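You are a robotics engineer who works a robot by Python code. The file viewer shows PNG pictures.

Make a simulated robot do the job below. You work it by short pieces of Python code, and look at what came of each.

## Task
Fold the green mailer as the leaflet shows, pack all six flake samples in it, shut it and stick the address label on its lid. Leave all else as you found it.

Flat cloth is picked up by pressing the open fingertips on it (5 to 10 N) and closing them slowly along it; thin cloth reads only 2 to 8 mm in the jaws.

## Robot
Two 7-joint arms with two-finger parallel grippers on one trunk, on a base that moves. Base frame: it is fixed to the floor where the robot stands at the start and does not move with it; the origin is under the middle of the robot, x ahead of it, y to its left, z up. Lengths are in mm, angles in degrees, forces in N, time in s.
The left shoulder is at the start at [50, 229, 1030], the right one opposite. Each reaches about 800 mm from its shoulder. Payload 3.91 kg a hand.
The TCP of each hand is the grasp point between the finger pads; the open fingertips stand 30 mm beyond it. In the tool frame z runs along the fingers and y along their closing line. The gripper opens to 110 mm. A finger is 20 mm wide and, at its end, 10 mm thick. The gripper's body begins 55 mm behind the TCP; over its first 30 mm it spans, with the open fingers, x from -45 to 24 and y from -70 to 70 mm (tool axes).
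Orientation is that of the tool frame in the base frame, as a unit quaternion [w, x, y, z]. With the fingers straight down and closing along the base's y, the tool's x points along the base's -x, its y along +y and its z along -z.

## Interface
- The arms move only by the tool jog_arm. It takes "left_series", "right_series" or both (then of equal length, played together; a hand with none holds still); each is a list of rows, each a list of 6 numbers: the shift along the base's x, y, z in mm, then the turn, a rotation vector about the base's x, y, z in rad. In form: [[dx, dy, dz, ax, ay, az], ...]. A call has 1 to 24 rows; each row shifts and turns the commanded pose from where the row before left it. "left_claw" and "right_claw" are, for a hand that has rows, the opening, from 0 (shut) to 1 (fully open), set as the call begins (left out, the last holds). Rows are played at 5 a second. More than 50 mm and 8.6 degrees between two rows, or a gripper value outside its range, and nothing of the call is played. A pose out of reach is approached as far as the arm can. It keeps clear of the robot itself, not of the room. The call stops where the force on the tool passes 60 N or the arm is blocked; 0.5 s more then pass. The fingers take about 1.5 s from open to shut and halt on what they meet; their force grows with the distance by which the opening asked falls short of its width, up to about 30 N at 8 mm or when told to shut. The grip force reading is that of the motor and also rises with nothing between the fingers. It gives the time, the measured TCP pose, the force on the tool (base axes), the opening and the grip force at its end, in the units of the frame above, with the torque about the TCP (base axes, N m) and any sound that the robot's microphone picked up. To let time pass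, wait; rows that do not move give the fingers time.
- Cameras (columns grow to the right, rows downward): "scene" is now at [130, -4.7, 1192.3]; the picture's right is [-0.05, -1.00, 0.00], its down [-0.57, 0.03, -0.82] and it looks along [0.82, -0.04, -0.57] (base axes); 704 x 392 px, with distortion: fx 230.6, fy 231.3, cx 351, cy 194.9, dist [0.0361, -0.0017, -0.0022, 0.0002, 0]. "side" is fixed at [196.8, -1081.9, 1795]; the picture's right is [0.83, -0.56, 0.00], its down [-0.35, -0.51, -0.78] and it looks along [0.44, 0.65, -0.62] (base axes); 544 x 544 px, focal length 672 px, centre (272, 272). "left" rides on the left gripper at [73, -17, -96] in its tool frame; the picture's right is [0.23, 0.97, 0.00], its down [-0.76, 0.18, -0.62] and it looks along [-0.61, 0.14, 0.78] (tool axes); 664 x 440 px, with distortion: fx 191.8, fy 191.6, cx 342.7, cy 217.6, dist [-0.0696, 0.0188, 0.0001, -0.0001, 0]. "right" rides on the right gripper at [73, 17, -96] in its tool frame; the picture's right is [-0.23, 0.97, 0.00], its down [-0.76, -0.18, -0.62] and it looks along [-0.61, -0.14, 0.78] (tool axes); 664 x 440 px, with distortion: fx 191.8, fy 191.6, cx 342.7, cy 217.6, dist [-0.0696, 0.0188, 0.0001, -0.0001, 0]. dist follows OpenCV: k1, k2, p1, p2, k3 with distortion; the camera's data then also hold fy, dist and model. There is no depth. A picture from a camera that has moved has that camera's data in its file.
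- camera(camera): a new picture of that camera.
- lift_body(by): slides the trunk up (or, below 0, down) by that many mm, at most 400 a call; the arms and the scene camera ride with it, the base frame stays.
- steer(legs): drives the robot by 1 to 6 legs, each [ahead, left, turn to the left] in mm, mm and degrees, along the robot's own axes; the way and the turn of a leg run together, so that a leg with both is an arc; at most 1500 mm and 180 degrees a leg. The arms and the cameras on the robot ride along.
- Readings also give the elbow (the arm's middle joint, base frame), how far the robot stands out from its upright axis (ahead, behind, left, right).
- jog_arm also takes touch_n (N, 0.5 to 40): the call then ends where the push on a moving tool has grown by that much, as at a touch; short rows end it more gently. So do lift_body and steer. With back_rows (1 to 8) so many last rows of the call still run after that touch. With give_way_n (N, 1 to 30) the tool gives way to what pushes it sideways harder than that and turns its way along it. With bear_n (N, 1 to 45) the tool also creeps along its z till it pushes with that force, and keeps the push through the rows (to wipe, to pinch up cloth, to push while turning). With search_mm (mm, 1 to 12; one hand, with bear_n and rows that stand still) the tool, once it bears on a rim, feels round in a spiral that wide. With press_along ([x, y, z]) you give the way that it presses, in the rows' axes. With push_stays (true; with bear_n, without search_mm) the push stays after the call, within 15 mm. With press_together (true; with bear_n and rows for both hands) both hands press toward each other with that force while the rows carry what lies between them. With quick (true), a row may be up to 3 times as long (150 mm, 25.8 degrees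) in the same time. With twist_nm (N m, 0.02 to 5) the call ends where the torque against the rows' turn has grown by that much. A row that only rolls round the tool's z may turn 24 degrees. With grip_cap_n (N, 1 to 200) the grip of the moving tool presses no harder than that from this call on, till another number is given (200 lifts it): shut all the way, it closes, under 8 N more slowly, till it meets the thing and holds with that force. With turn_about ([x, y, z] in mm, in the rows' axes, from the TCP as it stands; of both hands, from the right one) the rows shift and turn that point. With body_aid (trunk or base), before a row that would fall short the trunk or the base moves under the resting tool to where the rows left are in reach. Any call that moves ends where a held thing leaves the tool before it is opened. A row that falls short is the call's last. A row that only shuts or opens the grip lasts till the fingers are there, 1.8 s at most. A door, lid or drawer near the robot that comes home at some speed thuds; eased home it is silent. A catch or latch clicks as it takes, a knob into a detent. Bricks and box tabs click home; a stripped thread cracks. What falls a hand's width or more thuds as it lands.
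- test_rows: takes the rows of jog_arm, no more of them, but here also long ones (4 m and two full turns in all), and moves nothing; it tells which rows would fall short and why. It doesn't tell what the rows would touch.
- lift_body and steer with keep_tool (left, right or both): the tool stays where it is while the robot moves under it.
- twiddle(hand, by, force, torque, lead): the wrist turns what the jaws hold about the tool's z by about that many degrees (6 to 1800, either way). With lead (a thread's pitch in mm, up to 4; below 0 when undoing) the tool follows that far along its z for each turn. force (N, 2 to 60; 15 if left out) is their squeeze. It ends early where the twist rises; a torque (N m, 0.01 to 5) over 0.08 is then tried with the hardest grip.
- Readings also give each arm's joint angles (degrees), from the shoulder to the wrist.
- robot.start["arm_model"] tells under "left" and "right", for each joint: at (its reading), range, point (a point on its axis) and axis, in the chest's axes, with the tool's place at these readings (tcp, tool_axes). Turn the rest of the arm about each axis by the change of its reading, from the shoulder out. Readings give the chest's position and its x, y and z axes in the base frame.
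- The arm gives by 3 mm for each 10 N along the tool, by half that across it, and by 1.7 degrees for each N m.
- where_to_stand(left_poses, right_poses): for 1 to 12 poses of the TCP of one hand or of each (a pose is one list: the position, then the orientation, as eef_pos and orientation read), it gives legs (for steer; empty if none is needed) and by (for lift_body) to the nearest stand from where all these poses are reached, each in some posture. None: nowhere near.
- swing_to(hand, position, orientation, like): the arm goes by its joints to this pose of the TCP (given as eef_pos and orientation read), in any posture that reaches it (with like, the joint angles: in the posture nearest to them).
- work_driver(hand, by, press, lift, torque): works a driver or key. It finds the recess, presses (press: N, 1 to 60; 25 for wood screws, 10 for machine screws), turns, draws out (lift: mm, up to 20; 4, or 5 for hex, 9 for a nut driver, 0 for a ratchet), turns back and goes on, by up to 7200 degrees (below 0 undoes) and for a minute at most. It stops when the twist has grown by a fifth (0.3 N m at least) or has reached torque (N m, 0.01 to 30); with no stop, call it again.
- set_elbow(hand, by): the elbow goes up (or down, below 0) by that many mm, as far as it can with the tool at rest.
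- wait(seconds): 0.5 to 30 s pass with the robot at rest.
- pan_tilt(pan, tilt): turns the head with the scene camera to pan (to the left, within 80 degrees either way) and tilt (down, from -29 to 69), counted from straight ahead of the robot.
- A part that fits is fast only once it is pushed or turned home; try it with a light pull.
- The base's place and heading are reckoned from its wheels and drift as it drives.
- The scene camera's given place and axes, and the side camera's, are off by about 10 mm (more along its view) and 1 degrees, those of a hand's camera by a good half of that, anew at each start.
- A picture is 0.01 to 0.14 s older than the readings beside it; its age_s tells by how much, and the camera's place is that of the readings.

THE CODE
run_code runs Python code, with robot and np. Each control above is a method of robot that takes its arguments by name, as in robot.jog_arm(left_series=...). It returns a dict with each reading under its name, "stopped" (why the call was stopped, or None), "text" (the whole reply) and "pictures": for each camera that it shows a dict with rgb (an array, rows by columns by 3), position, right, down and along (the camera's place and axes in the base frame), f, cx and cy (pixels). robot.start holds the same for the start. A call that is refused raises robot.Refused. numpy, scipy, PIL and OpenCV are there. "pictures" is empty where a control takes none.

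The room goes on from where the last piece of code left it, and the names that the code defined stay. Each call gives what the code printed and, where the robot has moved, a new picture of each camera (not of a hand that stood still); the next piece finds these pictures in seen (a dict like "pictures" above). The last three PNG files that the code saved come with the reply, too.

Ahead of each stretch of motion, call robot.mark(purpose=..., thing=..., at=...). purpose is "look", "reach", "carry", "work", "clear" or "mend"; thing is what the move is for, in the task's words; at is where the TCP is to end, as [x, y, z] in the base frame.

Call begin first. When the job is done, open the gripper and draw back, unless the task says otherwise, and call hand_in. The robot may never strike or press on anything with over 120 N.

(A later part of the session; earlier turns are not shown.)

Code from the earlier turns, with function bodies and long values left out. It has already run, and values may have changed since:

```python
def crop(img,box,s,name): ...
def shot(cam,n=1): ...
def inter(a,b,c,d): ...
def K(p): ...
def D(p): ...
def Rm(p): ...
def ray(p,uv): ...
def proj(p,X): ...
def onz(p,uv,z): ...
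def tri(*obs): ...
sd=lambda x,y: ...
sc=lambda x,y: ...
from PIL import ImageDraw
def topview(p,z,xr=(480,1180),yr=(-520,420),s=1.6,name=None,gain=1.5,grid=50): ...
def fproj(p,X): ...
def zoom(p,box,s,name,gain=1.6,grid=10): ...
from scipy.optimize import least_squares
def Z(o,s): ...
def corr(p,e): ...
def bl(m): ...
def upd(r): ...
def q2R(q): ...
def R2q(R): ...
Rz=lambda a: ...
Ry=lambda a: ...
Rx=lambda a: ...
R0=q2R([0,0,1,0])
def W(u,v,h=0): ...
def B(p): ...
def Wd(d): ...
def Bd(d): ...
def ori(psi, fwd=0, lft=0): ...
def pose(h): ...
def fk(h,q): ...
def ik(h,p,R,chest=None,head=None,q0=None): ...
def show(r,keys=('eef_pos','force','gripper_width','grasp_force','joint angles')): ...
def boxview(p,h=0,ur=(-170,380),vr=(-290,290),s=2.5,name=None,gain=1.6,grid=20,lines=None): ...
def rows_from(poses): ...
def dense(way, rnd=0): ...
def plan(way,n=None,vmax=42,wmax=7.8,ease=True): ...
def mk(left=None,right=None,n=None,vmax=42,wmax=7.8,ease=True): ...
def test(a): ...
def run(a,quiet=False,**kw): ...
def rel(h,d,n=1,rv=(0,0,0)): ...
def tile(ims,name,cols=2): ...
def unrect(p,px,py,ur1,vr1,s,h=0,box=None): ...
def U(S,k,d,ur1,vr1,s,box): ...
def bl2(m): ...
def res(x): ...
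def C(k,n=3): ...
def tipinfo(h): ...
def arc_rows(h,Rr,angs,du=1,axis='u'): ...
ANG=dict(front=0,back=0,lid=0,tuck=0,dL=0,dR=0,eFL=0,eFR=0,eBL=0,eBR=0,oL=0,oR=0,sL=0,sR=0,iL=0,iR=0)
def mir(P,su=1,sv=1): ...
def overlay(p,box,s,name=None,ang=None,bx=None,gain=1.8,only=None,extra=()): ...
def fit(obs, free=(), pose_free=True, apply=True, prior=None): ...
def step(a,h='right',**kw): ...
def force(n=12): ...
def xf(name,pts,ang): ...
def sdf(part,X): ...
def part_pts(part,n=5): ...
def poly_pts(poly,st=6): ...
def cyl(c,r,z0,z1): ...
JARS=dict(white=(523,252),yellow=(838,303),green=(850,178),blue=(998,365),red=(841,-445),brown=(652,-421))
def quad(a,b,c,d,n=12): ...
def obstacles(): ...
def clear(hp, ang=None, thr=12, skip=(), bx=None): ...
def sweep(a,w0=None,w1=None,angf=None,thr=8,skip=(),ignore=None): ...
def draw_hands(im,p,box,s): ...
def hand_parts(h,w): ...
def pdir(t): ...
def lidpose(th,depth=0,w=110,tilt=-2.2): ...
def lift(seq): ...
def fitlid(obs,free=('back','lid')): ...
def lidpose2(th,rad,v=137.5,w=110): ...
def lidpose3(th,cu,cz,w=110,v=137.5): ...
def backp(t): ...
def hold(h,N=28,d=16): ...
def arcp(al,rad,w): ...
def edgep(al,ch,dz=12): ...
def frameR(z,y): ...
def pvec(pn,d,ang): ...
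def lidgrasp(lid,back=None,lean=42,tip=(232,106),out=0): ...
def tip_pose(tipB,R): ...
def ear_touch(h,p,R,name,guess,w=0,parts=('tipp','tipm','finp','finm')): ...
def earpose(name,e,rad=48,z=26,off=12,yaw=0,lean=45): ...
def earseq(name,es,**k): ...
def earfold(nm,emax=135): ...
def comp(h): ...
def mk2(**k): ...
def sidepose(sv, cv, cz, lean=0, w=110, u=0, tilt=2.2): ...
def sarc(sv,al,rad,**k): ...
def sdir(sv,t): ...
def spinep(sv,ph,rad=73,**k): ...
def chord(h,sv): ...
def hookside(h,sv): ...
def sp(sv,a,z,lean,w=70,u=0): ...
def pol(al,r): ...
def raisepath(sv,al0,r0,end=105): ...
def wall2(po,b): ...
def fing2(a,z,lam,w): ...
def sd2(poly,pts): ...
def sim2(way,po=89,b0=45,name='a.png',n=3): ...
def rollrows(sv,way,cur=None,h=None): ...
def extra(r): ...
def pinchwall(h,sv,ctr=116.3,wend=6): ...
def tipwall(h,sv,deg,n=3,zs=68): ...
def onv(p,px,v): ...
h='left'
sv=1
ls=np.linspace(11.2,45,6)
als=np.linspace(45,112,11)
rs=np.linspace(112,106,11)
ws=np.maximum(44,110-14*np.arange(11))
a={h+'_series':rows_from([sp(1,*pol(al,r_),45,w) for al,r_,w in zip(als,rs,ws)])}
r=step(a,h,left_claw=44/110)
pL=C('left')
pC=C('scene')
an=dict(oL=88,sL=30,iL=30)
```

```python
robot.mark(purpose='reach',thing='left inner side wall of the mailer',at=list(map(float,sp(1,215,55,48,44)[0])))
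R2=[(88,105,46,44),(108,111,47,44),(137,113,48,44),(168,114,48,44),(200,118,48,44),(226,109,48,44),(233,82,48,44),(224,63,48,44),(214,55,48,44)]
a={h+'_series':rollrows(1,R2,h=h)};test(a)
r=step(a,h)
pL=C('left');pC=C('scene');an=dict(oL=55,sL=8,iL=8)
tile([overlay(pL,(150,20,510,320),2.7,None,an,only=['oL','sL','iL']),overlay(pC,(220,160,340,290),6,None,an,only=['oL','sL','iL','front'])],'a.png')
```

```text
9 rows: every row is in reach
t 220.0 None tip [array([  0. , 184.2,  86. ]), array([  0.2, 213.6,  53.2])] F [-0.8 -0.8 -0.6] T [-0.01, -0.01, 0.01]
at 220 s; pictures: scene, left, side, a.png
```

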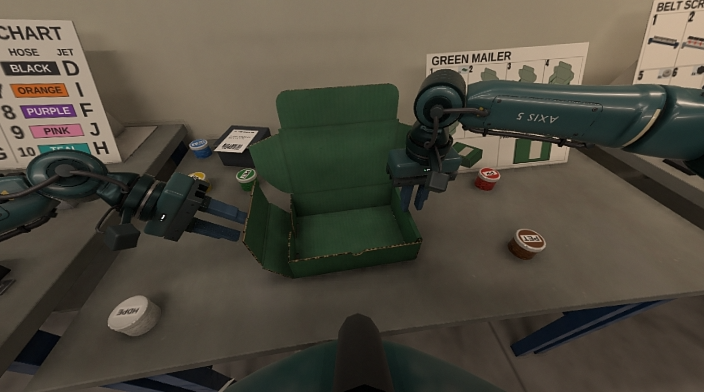

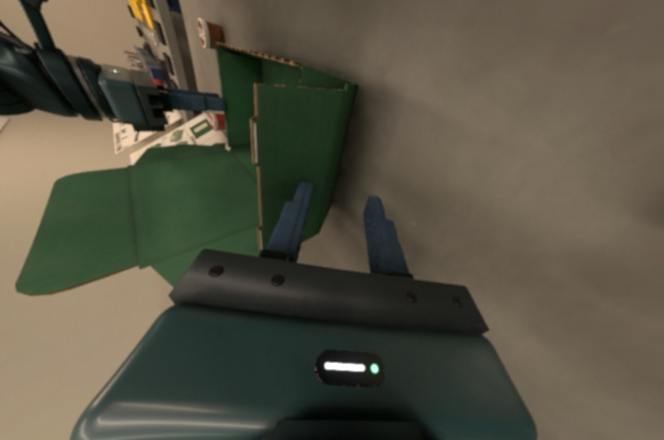

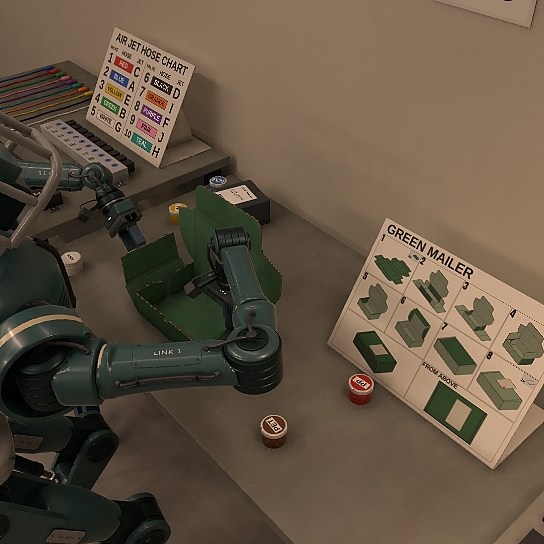

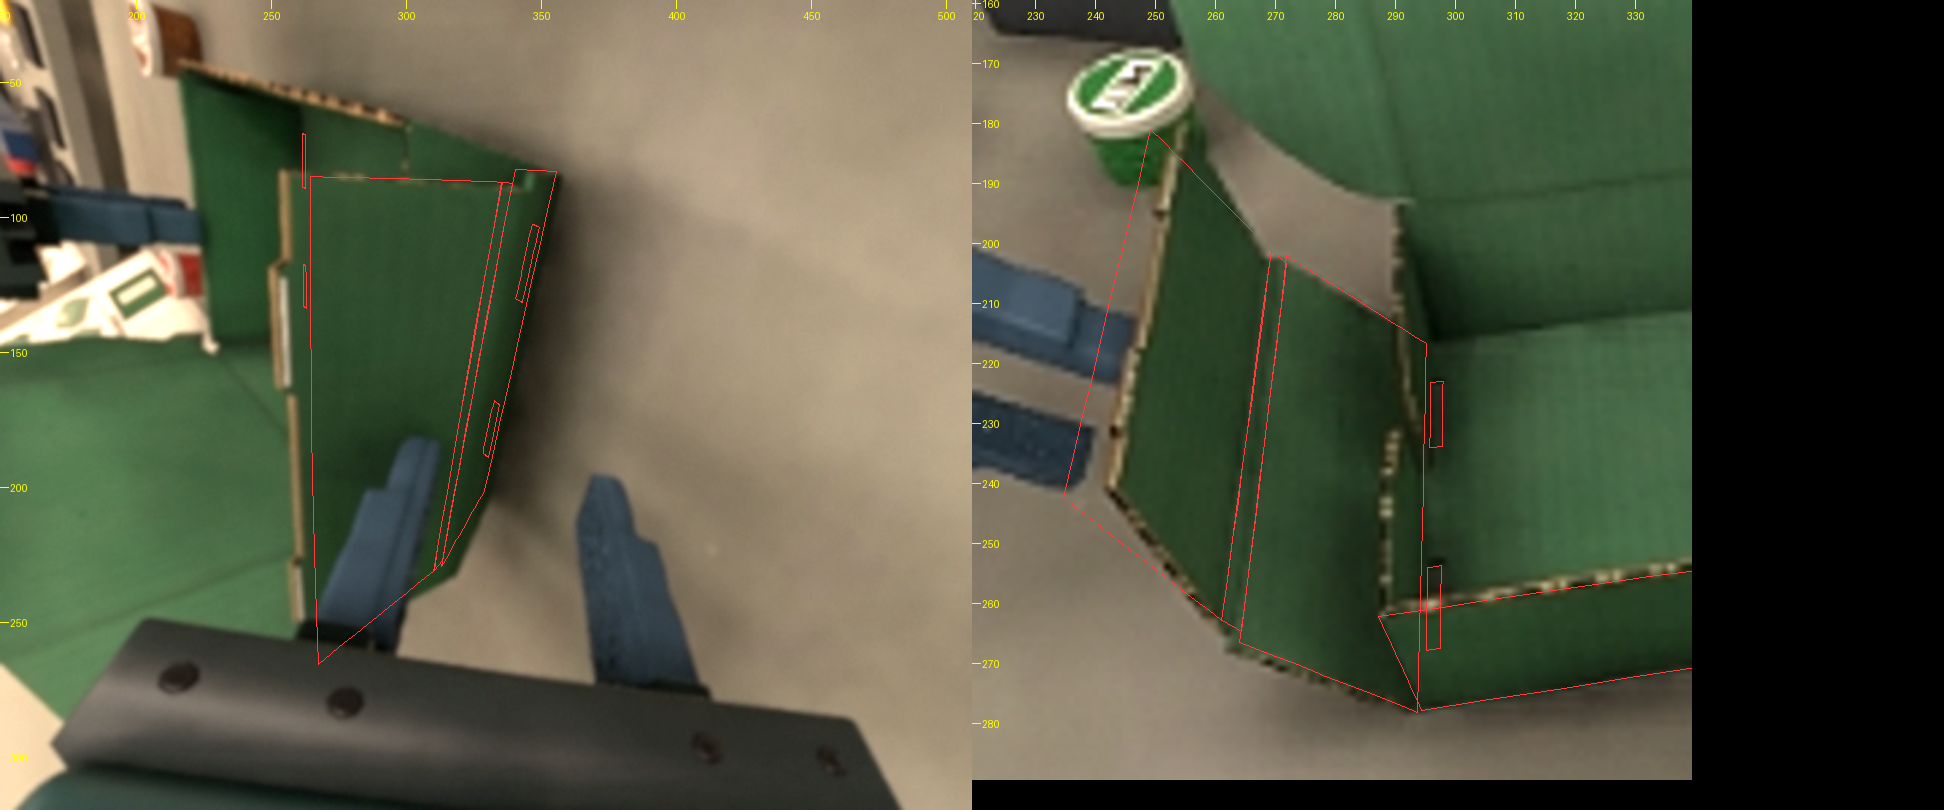

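```python
robot.mark(purpose='work',thing='left inner side wall of the mailer',at=list(map(float,sp(1,128,22,0,44)[0])))
R3=[(198,56,48,44),(178,61,48,44),(156,64,48,44),(138,63,47,44),(128,57,42,44),(126,51,35,44),(126,47,28,44)]
a={h+'_series':rollrows(1,R3,h=h)};test(a)
r=step(a,h);print(Bd(r['right_force']))
pL=C('left');pC=C('scene');an=dict(oL=87,sL=50,iL=50)
tile([overlay(pL,(200,20,560,320),2.7,None,an,only=['oL','sL','iL']),overlay(pC,(250,160,370,290),6,None,an,only=['oL','sL','iL','front'])],'a.png')
```

```text
7 rows: every row is in reach
t 221.9 None tip [array([ 2.8, 85.7, 71.4]), array([  2.8, 124.4,  50.7])] F [0.9 0.3 4.2] T [-0.11, -0.0, -0.01]
[-0.8 -8.5 29.1]
at 222 s; pictures: scene, left, side, a.png
```

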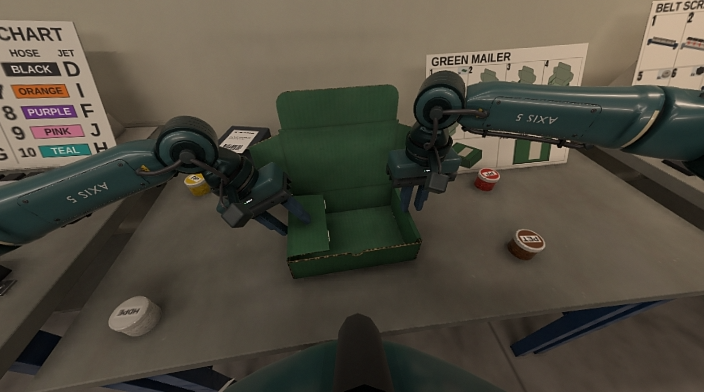

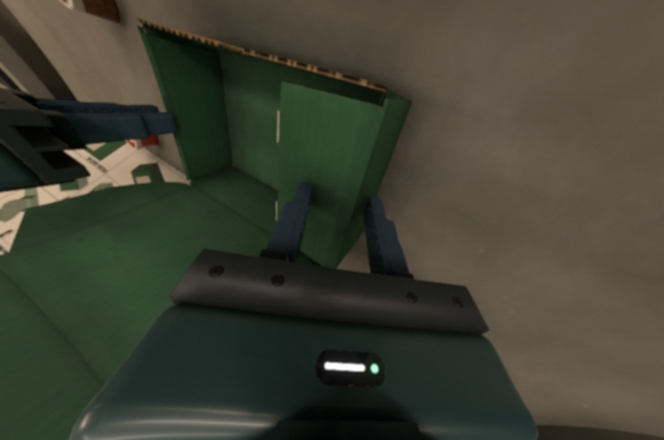

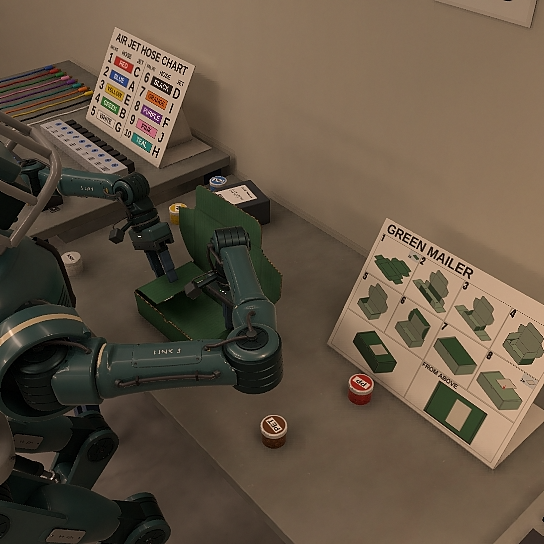

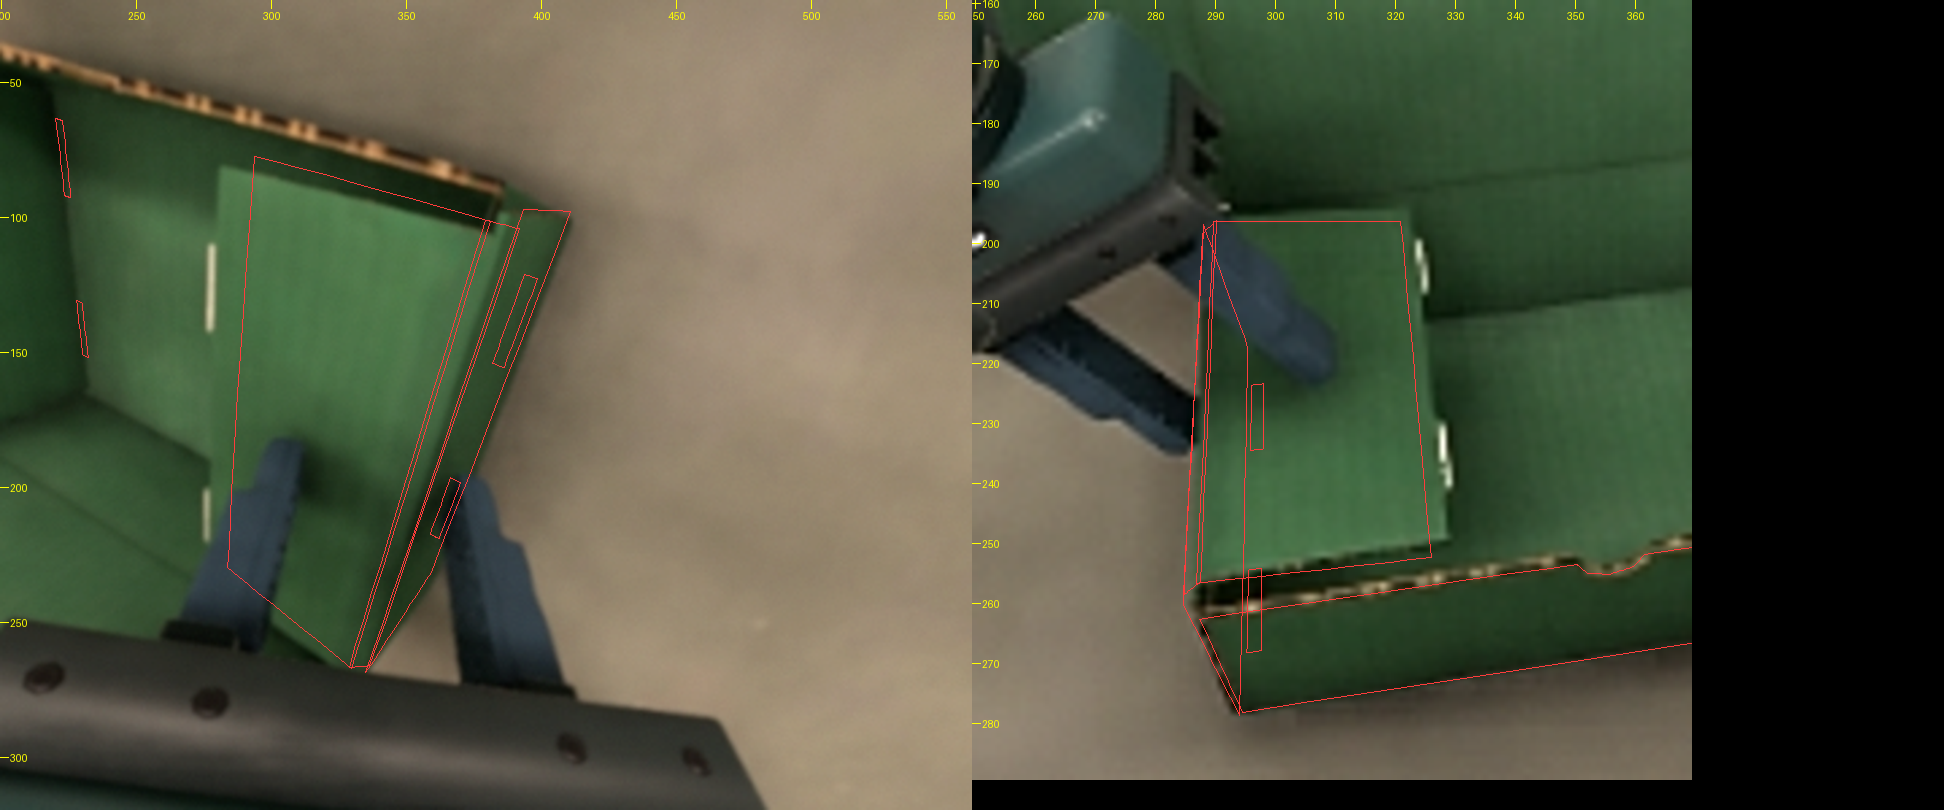

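```python
def extra(r):
    for l in r['text'].split('\n'):
        if l.startswith('heard') or 'fell' in l or 'left the' in l: print('  |',l)
R4=[(126,47,28,44),(126.5,43,21,44),(126.5,38,15,44),(127,33,9,44),(127.5,27,4,44),(128,20,0,44)]
a={h+'_series':rollrows(1,R4)};sweep(a,skip=('oL','sL','iL','eFL','eBL','oR','sR','iR'),thr=10)
r=step(a,h,touch_n=18);extra(r)
if not r['stopped']:
    c0=abs(B(pose(h)[0])[1])
    for w,c in((34,112.5),(21,116.5)):
        r=step(rel(h,(0,sv*(c-c0),0),1),h,left_claw=w/110);c0=c;extra(r)
    a=tipwall(h,sv,2.5,3);r=step(a,h,left_claw=3/110);extra(r);print(r['left_gripper_width'],r['left_grasp_force'])
pL=C('left',5);pR=C('right',5)
tile([zoom(pL,(270,40,420,280),3.6,None,3),zoom(pR,(470,20,640,220),4.3,None,3.2)],'a.png')
```

```text
clearance: []
t 224.0 None tip [array([ 0.7, 81.9, 22.5]), array([  0.6, 125.8,  22.3])] F [ 0.6 -2.2  2.5] T [-0.07, 0.01, 0.0]
t 224.7 None tip [array([-0.1, 96.6, 20.5]), array([ -0.2, 131.2,  20.5])] F [-0.2 -2.6 -1.1] T [-0.06, 0.01, 0.03]
t 225.4 None tip [array([  1.1, 103.2,  20.8]), array([  1.1, 126.3,  20.6])] F [-0.3 -8.2 -0.1] T [-0.29, 0.02, 0.02]
t 226.6 None tip [array([  1.5, 109.8,  22.1]), array([  1.5, 124.3,  22.3])] F [-1.6  1.2  4.5] T [-0.97, -0.03, 0.22]
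14.5 25.9
at 227 s; pictures: scene, left, side, a.png
```

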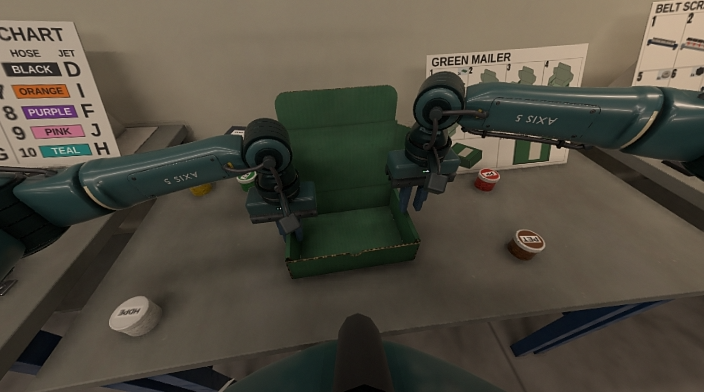

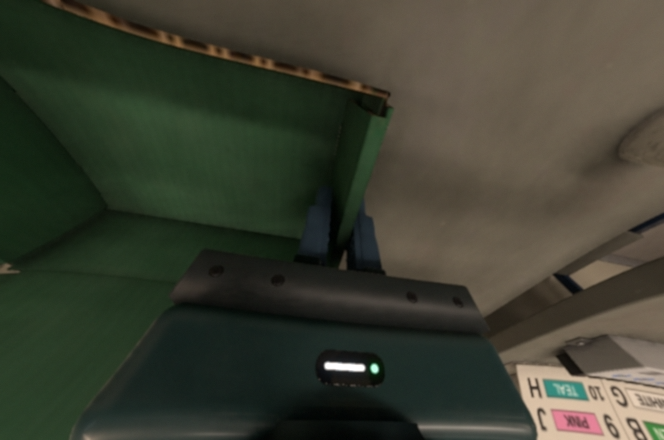

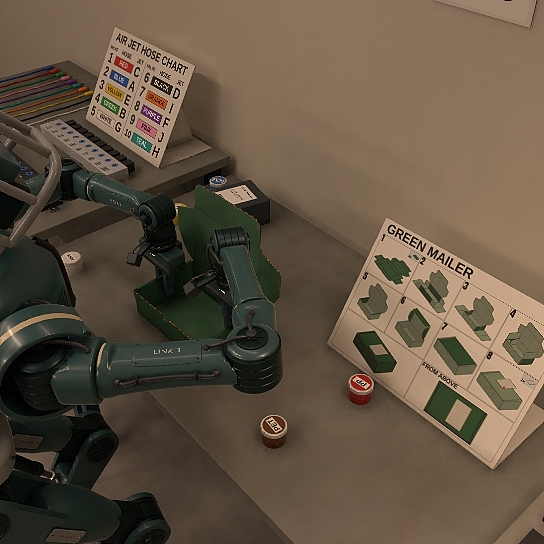

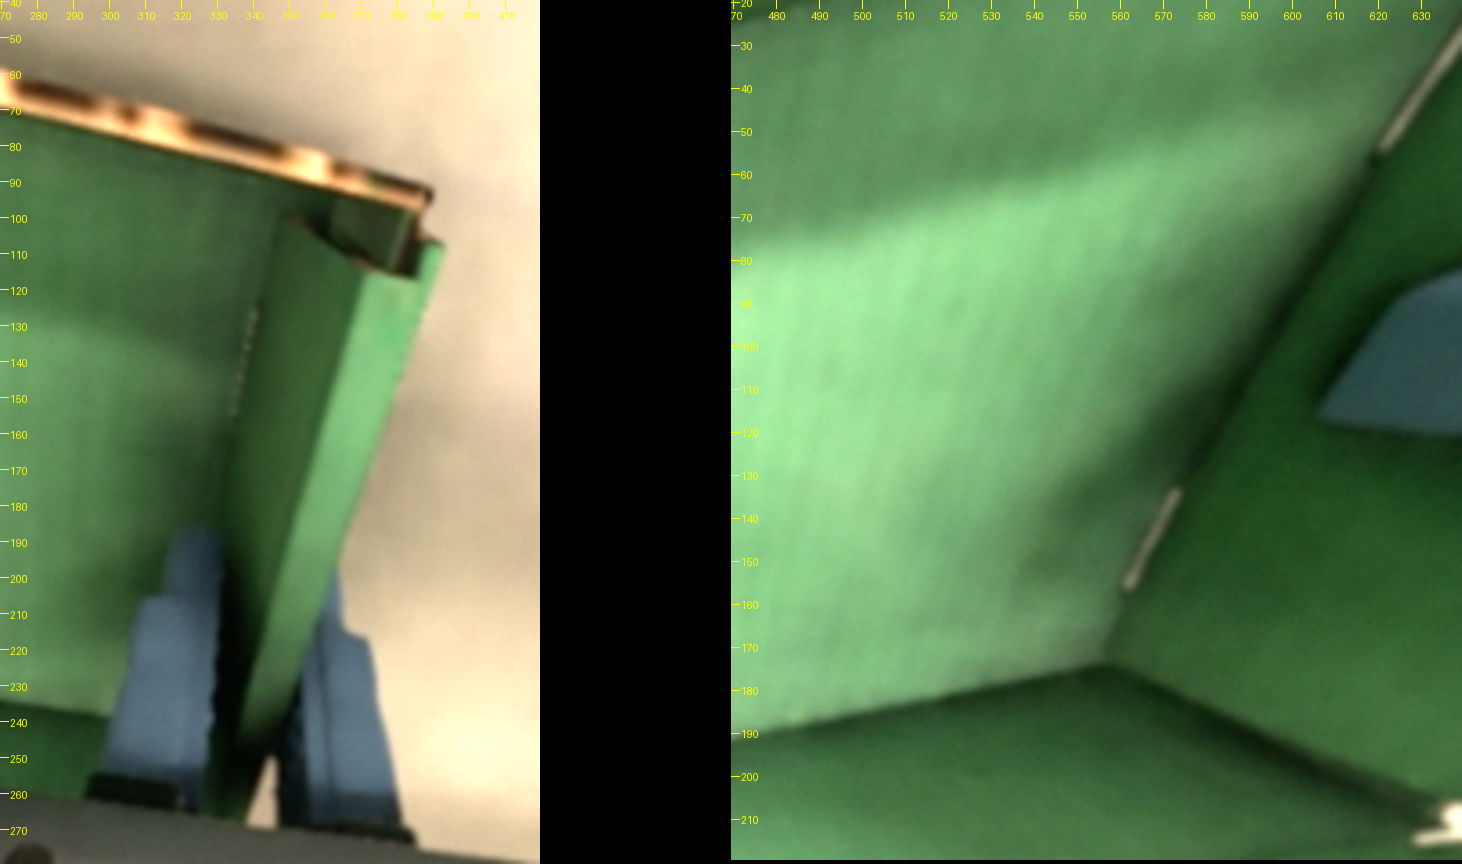

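```python
robot.mark(purpose='mend',thing='left inner side wall of the mailer',at=list(map(float,sp(1,131.5,18,-10,16.5)[0])))
cmd=sp(1,116.5+7.25+2.0,20.5,-2.5,14.5)
tgt=sp(1,131.5,19,-10,16.5)
a={h+'_series':rows_from(plan([cmd,tgt],3,42,7.8,False))};print(np.round(a['left_series'],3).tolist());sweep(a,w1={'left':28},skip=('oL','sL','iL','eFL','eBL','oR','sR','iR'),thr=10)
r=step(a,h,left_claw=28/110);extra(r)
r=step(rel(h,(0,0,0),3),h,left_claw=9/110);extra(r);print(r['left_gripper_width'],r['left_grasp_force'])
pL=C('left',5);pR=C('right',5)
tile([zoom(pL,(270,40,420,280),3.6,None,3),zoom(pR,(490,0,664,200),4.3,None,3.2)],'a.png')
```

```text
[[-0.048, 0.319, -1.015, 0.043, 0.006, -0.0], [-0.048, 0.319, -1.015, 0.043, 0.006, 0.0], [-0.048, 0.319, -1.015, 0.043, 0.006, 0.0]]
clearance: []
t 228.1 None tip [array([  1.8, 110.6,  16.4]), array([  1.6, 138.2,  21.3])] F [-0.6  0.2 -0.8] T [0.0, 0.0, 0.0]
t 229.8 None tip [array([  1.4, 117.4,  18.1]), array([  1.3, 132.1,  20.4])] F [-1.   2.1  2.2] T [-0.84, -0.1, 0.08]
14.9 19.2
at 230 s; pictures: scene, left, side, a.png
```

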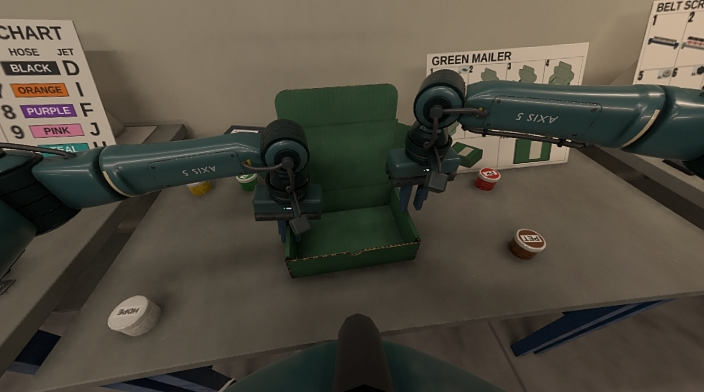

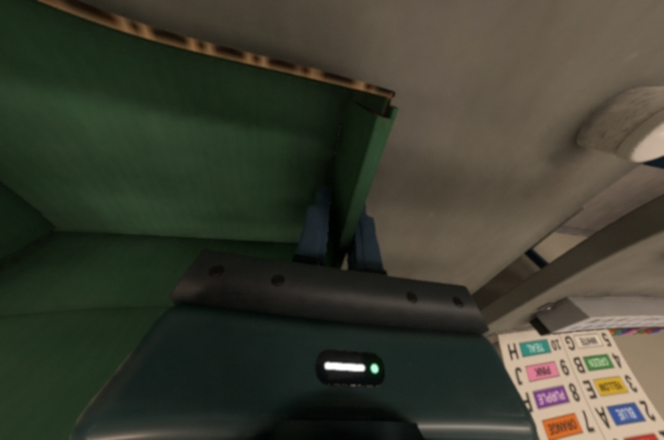

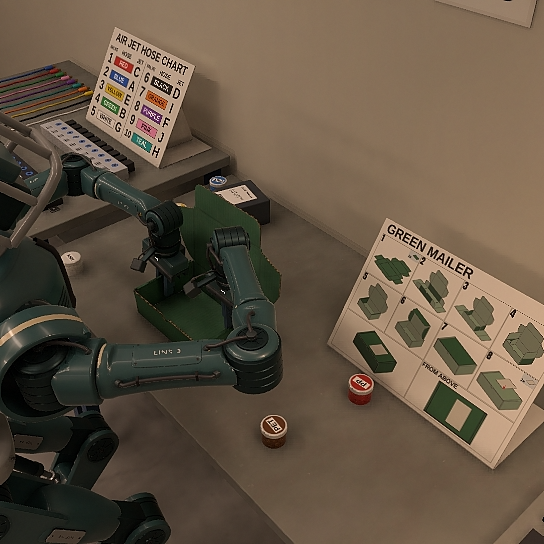

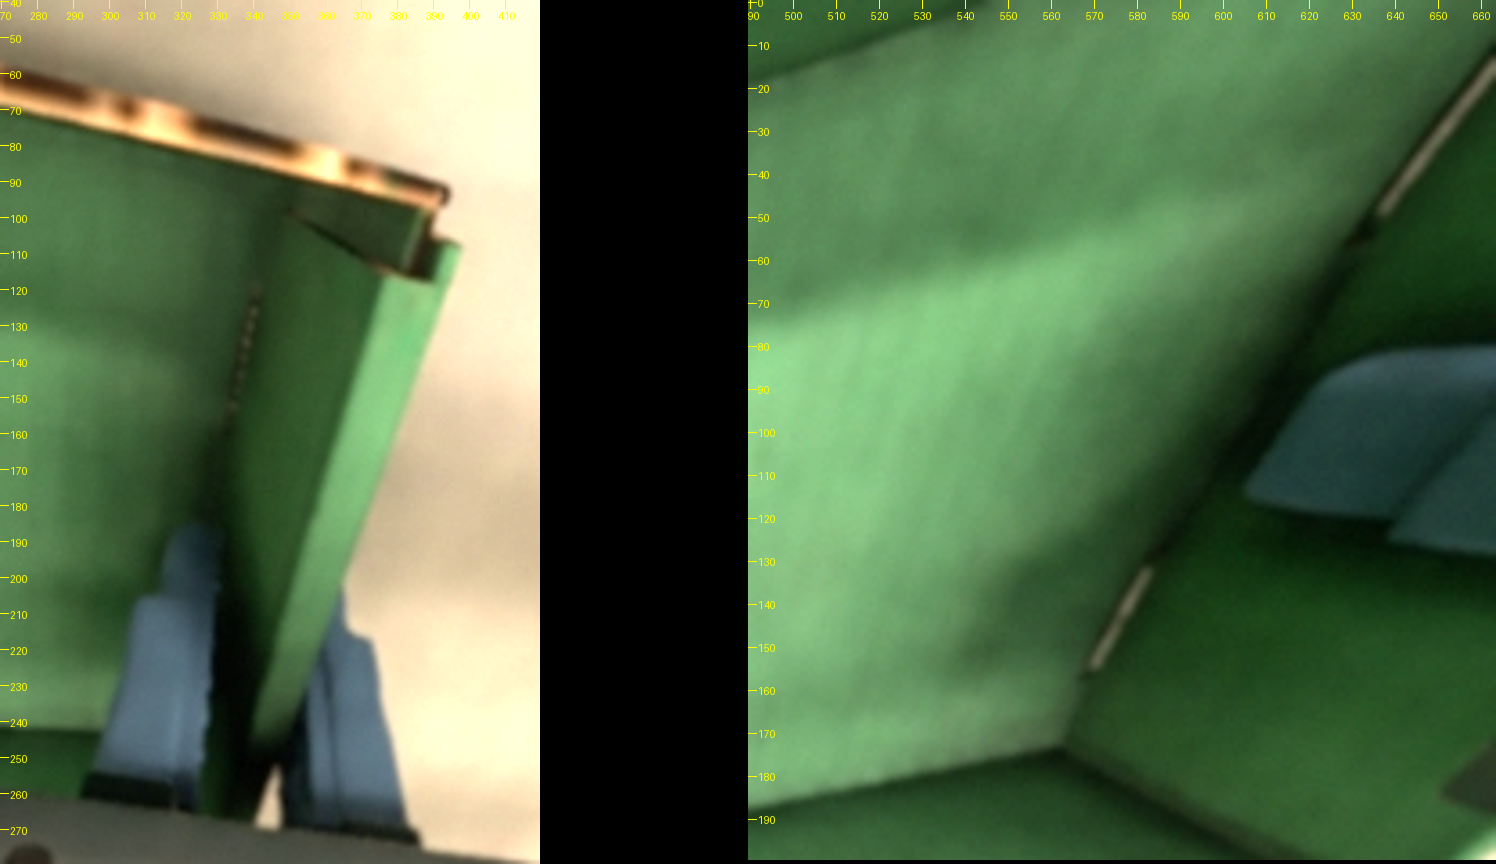

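```python
ANG.update(oL=89,sL=85,iL=97)
robot.mark(purpose='work',thing='left side wall of the mailer',at=list(map(float,sp(1,146,70,0,26)[0])))
a=mk(left=[sp(1,134,26,-5,26),sp(1,131.5,45,0,26),sp(1,132,74,0,26),sp(1,138,81,0,26),sp(1,147,78,0,26)],vmax=30)
r=step(a,h,left_claw=26/110);extra(r)
pR=C('right',5);zoom(pR,(490,0,664,200),4.3,'a.png',3.2)
```

```text
t 231.3 None tip [array([  0.3, 120.9,  78.4]), array([  0.4, 147. ,  79. ])] F [ 0.3 -0.3  0.1] T [-0.0, -0.01, -0.01]
at 231 s; pictures: scene, left, side, a.png
```

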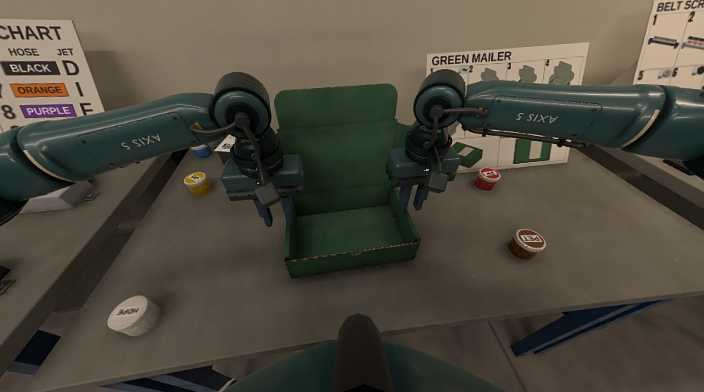

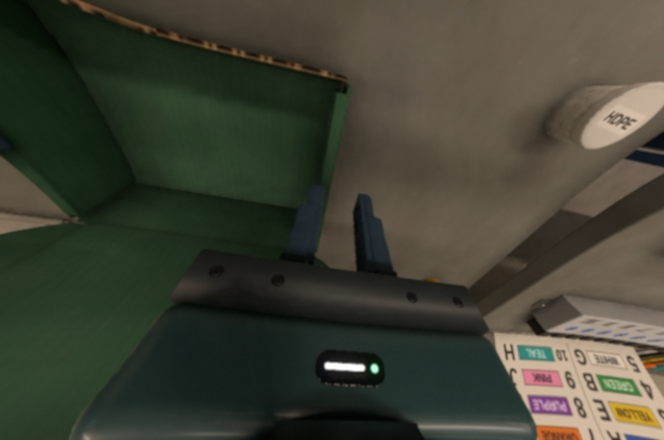

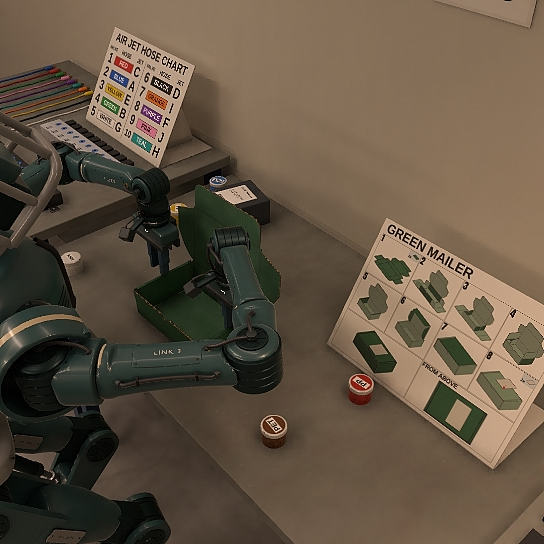

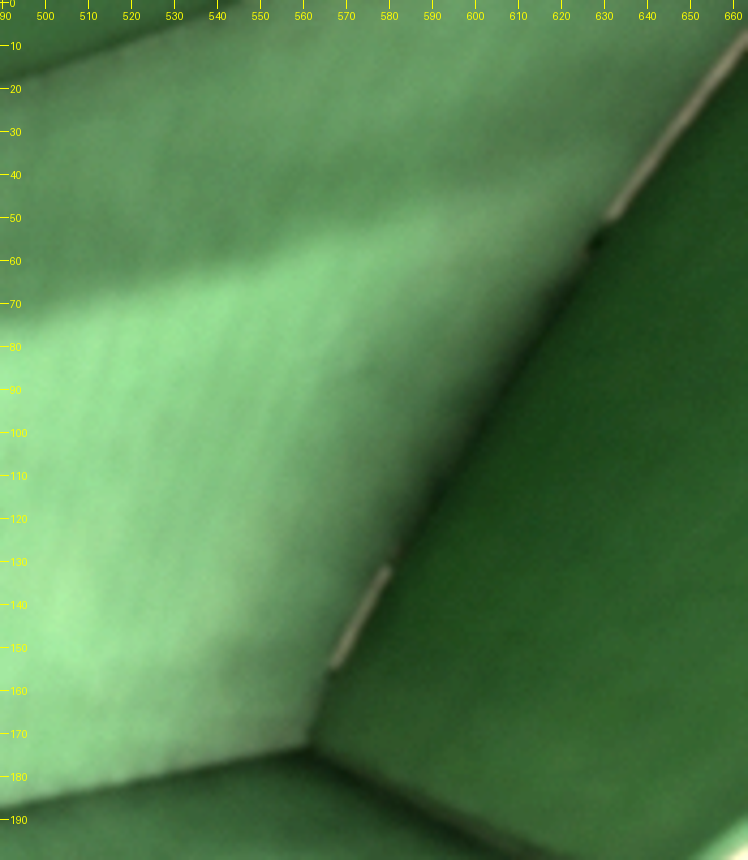

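```python
r=step(rel(h,(0,0,-13),4),h,touch_n=4);extra(r)
r=step(rel(h,(0,0,0),5),h,bear_n=22,press_along=[0,0,-1]);extra(r)
pR=C('right',5);zoom(pR,(490,0,664,200),4.3,'a.png',3.2)
```

```text
t 232.7 stopped in row 4 (left hand): the force on the tool changed by as much as was asked; the commanded pose now lies on the row's line, as far along as the tool got tip [array([  0.1, 120.5,  69.5]), array([  0.3, 146.6,  70.1])] F [0.  0.3 1.9] T [-0.04, -0.06, 0.02]
  | heard: click, click
t 233.8 None tip [array([ -0.6, 119.5,  68.2]), array([ -0.5, 145.2,  68.6])] F [-1.6  2.5 20.6] T [-0.24, 0.11, 0.03]
at 234 s; pictures: scene, left, side, a.png
```

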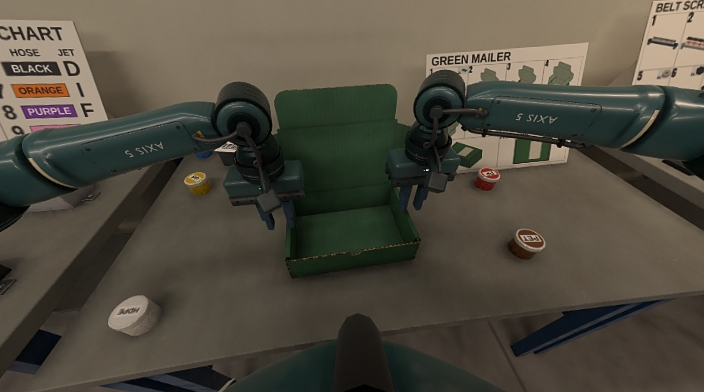

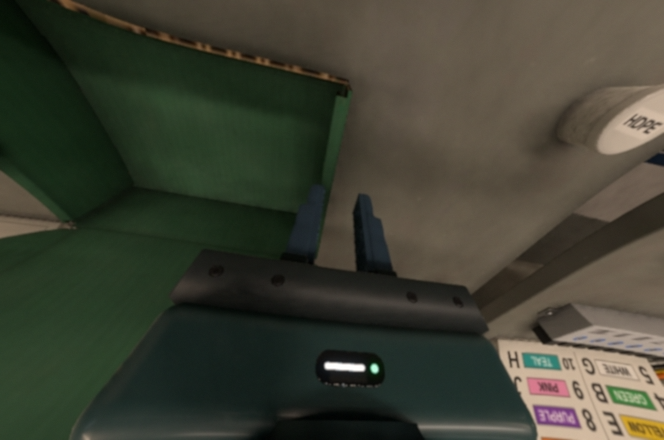

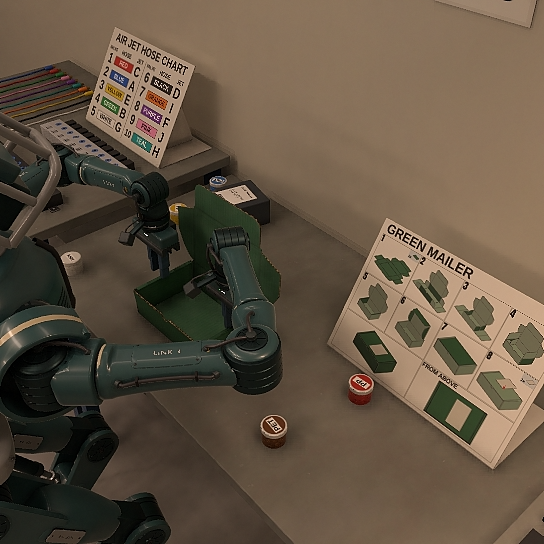

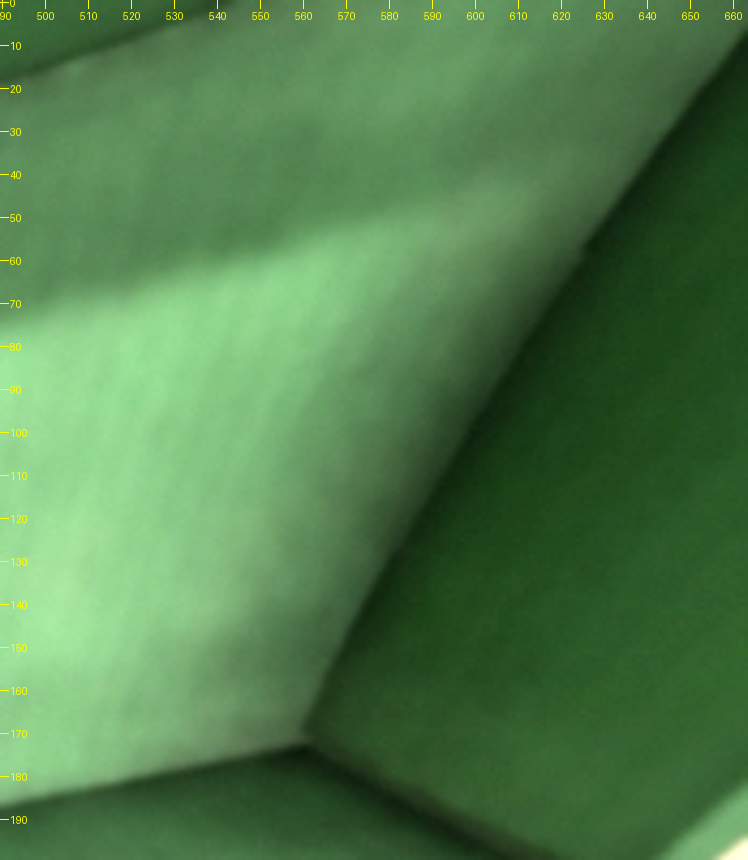

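```python
ANG.update(oL=89,sL=90,iL=92)
pCold=pC
pL=C('left',5);pR=C('right',5);pC=C('scene',5);pS=C('side',5)
print(JARS)
def jarim(p,k,half=30,s=5,pos=None,rad=24,top=821,gain=1.7):
    x,y=pos if pos is not None else JARS[k][:2];c=fproj(p,[[x,y,805]])[0];box=(int(c[0]-half),int(c[1]-half),int(c[0]+half),int(c[1]+half))
    im=zoom(p,box,s,None,gain);d=ImageDraw.Draw(im);t=np.linspace(0,2*np.pi,50)
    for z,r_ in((top,rad),(780.5,rad-2)):
        uv=(fproj(p,np.c_[x+r_*np.cos(t),y+r_*np.sin(t),0*t+z])+.5-box[:2])*s;d.line([tuple(q) for q in uv],fill='cyan')
    return im
tile([jarim(pL,'white',60,3),jarim(pR,'brown',72,2.5),jarim(pR,'red',30,6),jarim(pC,'white',30,6),jarim(pC,'brown',30,6),jarim(pC,'red',20,9),jarim(pC,'yellow',20,9),jarim(pS,'blue',20,9),jarim(pS,'red',20,9),jarim(pS,'brown',20,9)],'a.png',cols=5)
zoom(pL,(60,60,200,240),4,'b.png',3.5)
```

```text
{'white': (520, 249), 'yellow': (835, 302), 'green': (846, 179), 'blue': (998, 365), 'red': (838, -445), 'brown': (636, -436)}
at 234 s; pictures: a.png, b.png
```

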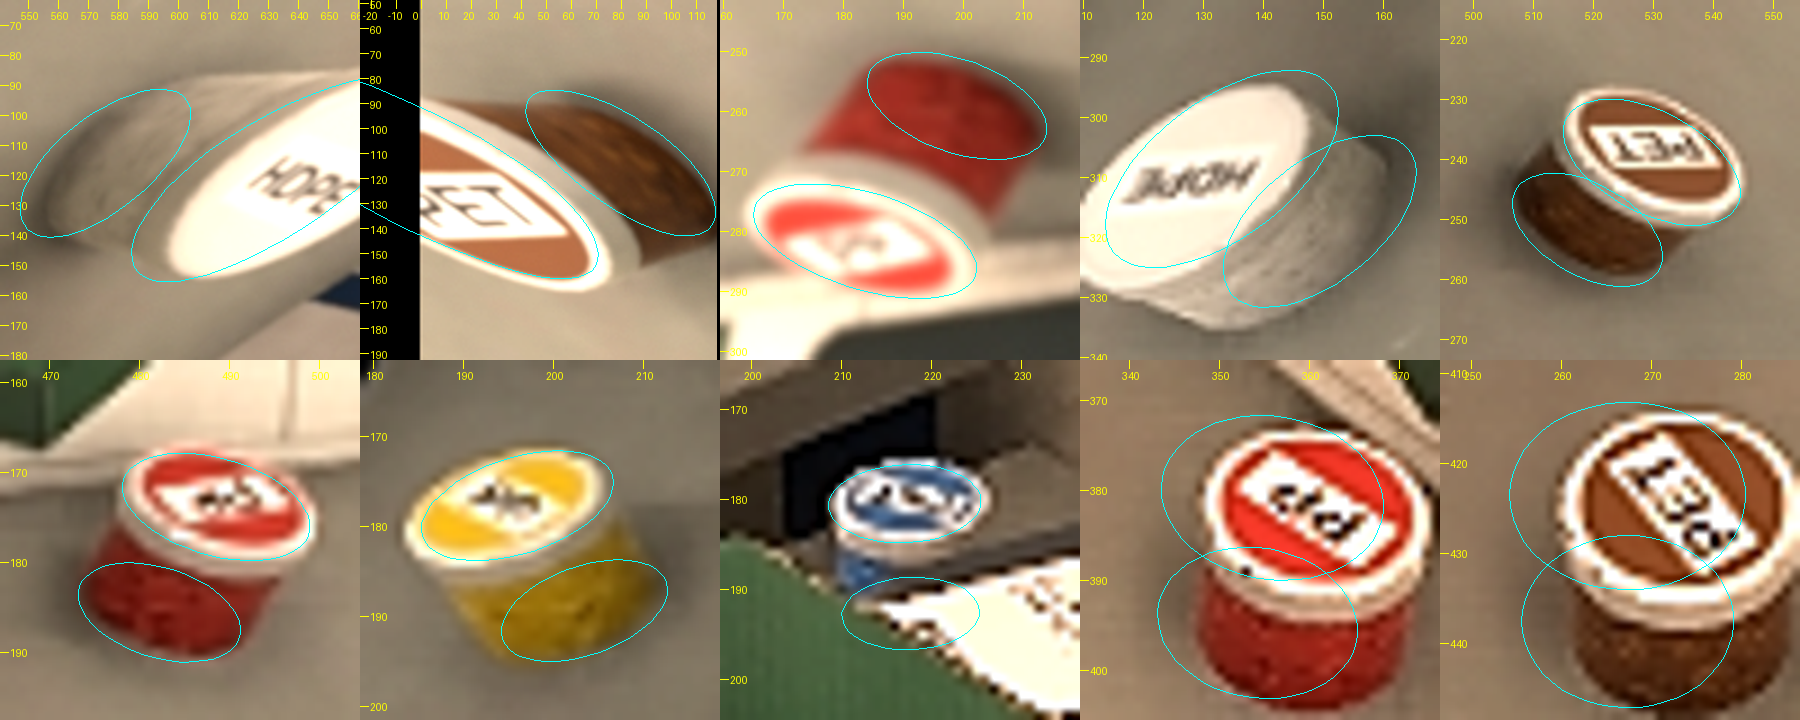

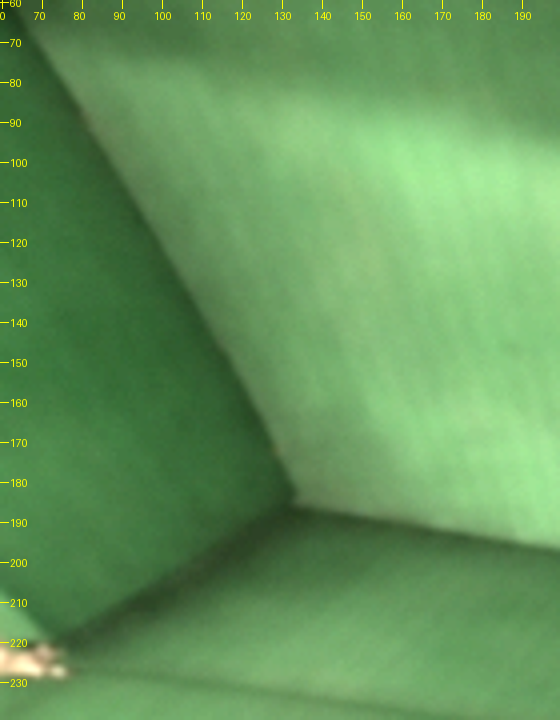

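```python
def fitjar(obs,xy,z=None,r=None):
    def f(x):
        o=[]
        for p,pts in obs:
            for px in pts:
                q=onz(p,px,z or x[2]);o.append((np.hypot(q[0]-x[0],q[1]-x[1])-(r or x[3]))*200/np.linalg.norm(q-p['position']))
        return np.r_[o,0.02*(x[2]-821),0.02*(x[3]-24)]
    s=least_squares(f,[*xy,821,24]);print(s.x.round(1),np.abs(s.fun).max().round(1));return s.x
fitjar([(pL,[(596.5,144),(604,153.5),(610,121),(635,100),(660,89),(635,145),(660,127)]),(pC,[(147.5,303),(141,294.5),(125,301),(118,328),(135,321)])],JARS['white'])
fitjar([(pR,[(76,160),(62,170),(30,158),(0,141),(0,93),(30,107),(60,132)]),(pC,[(515,234),(524,228),(545,244),(536,248),(525,245.5)])],JARS['brown'])
fitjar([(pR,[(165,277),(176,271),(200,282),(190,290)]),(pC,[(478,171),(485,167),(500,175),(493,179)])],JARS['red'])
fitjar([(pC,[(183.5,180),(199,171.5),(205.5,175.5),(191,184)])],JARS['yellow'],z=821)
tile([jarim(pCold,'green',20,12),jarim(pCold,'blue',20,12),jarim(pCold,'yellow',20,12)],'a.png',cols=3)
def worl(az,tilt,psi=0): return Rz(az)*Ry(-tilt)*Rz(psi)*R0
for k,hh,az,t in[('yellow','left',8,12),('green','left',8,0),('white','left',8,0),('red','right',8,12),('brown','right',8,0),('blue','left',8,40),('blue','left',8,45),('blue','left',8,50),('blue','left',15,45),('blue','left',0,50)]:
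    R=worl(az,t);tip=np.array([*JARS[k],799.]);p=tip-R.apply([0,0,30-10*np.tan(np.radians(t))]);s=ik(hh,p,R);print(k,az,t,s[0].round(),round(s[1],1),s[2].round())
```

```text
[516.1 253.  821.7  22.9] 1.5
[ 641.3 -438.5  818.8   24.6] 2.6
[ 845.4 -454.2  814.5   24.7] 1.0
[834.8 305.7 821.   24.7] 0.0
yellow 8 12 [  80.   54.  -81.   74. -101.   78. -152.] 0.0 [ 500.  376. 1021.]
green 8 0 [  82.   34.  -82.   62.  -97.   90. -145.] 0.0 [ 569.  296. 1021.]
white 8 0 [  77.   95.  -86.  140.  -96.   83. -127.] 0.0 [ 297.  447. 1056.]
red 8 12 [  88.   53.  -94.   76.  -93.   72. -163.] 0.0 [ 512. -554. 1044.]
brown 8 0 [  90.   77.  -97.  118.  -93.   84. -147.] 0.0 [ 399. -618. 1051.]
blue 8 40 [  83.   36.  -98.   33.  -90.   38. -170.] 7.8 [ 564.  303. 1018.]
blue 8 45 [  81.   37.  -97.   35.  -91.   32. -170.] 0.7 [ 559.  310. 1012.]
blue 8 50 [  75.   40.  -84.   40. -107.   30. -164.] 0.0 [546. 322. 991.]
blue 15 45 [  78.   36.  -87.   37. -110.   37. -155.] 0.0 [ 559.  306. 1000.]
blue 0 50 [  82.   42. -103.   44.  -90.   22. -170.] 14.3 [ 542.  333. 1016.]
at 234 s; pictures: a.png
```

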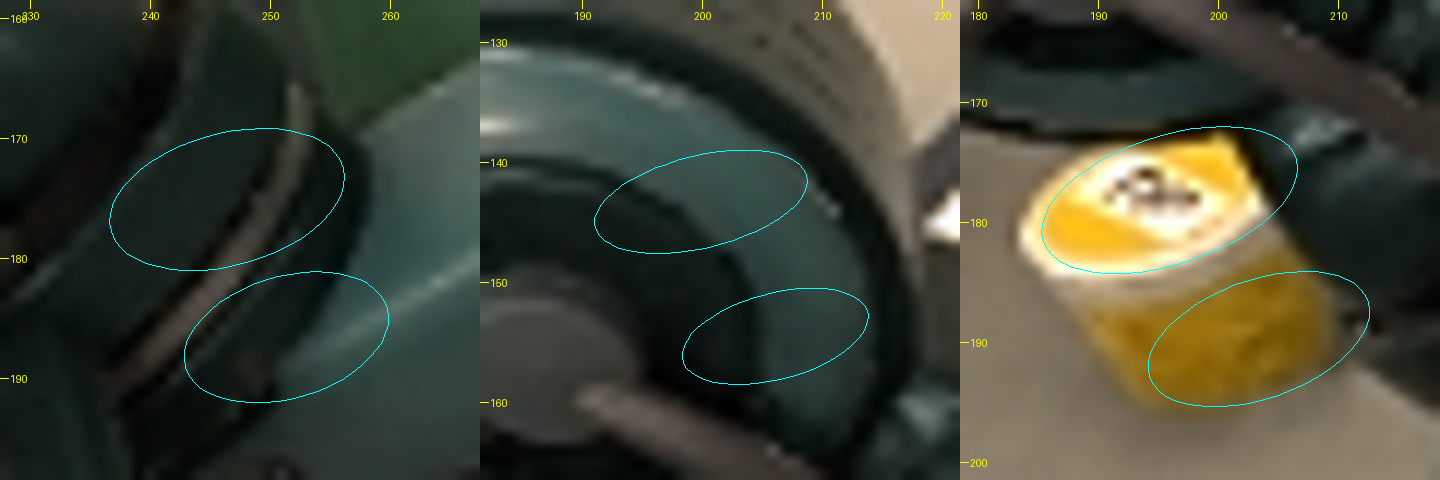

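```python
JARS.update(white=(516,253),brown=(640,-437),red=(840,-448),yellow=(835,305))
def gpose(xy,az,t,zt=799.,up=0,back=0):
    # the pads' middle line crosses the jar's axis 12 mm under the lid's top; zt: height of the finger ends
    R=worl(az,t);ax=R.apply([0,0,1]);c=np.array([*xy,811.]);tip=c+ax*(811-zt)/-ax[2]
    return tip-ax*(30+back)+[0,0,up],R
def armclear(h,p,R,pts,q0=None):
    q,e,el=ik(h,p,R,q0=q0);wr=p-R.apply([0,0,190]);S=np.linspace(el,wr,20);return round(float(np.min(np.linalg.norm(S[:,None]-pts[None],axis=2))-55)),q.round(),round(e,1)
hovL=gpose(JARS['yellow'],22,12,back=60);hovR=gpose(JARS['red'],0,12,back=60)
robot.mark(purpose='reach',thing='yellow and red flake samples',at=list(map(float,gpose(JARS['yellow'],22,12)[0])))
a=mk2(left=[tip_pose((0,134,84),ori(0)),tip_pose((3,165,95),ori(0))],right=[tip_pose((3,-129,84),ori(0)),tip_pose((6,-160,95),ori(0))]);sweep(a,thr=8)
r=run(a,quiet=True);extra(r)
a=mk(left=[tip_pose((25,265,100),ori(4,4)),hovL],right=[tip_pose((20,-270,100),ori(-4,4)),hovR]);test(a);sweep(a,w1={'left':80,'right':80},thr=25)
r=run(a,left_claw=80/110,right_claw=80/110)
pL=C('left');pR=C('right')
tile([jarim(pL,'yellow',80,4),jarim(pR,'red',80,4)],'a.png')
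```

```text
clearance: [(-1.0, 'r', 'tipp', 'iR', 'row0'), (-1.0, 'r', 'tipp', 'sR', 'row0'), (-0.3, 'l', 'tipm', 'iL', 'row0'), (-0.3, 'l', 'tipm', 'sL', 'row0'), (1.6, 'l', 'tipm', 'oL', 'row0'), (6.8, 'r', 'tipp', 'oR', 'row0')]
9 rows: every row is in reach
clearance: []
t 238.6 stopped None
  left B [200.9 361.6 101.7] F [ 0.2 -0.4 -0.3] w 80.6 g 0.0 q [82, 54, -74, 78, -105, 90, -136]
  right B [  94.9 -378.7  104.3] F [ 0.6 -0.2  0.4] w 79.4 g 0.0 q [92, 54, -88, 80, -95, 83, -154]
  | left joints allow a turn about the tool's z of: [30.0, -310.0]
  | right joints allow a turn about the tool's z of: [320.0, -10.0]
at 239 s; pictures: scene, right, left, side, a.png
```

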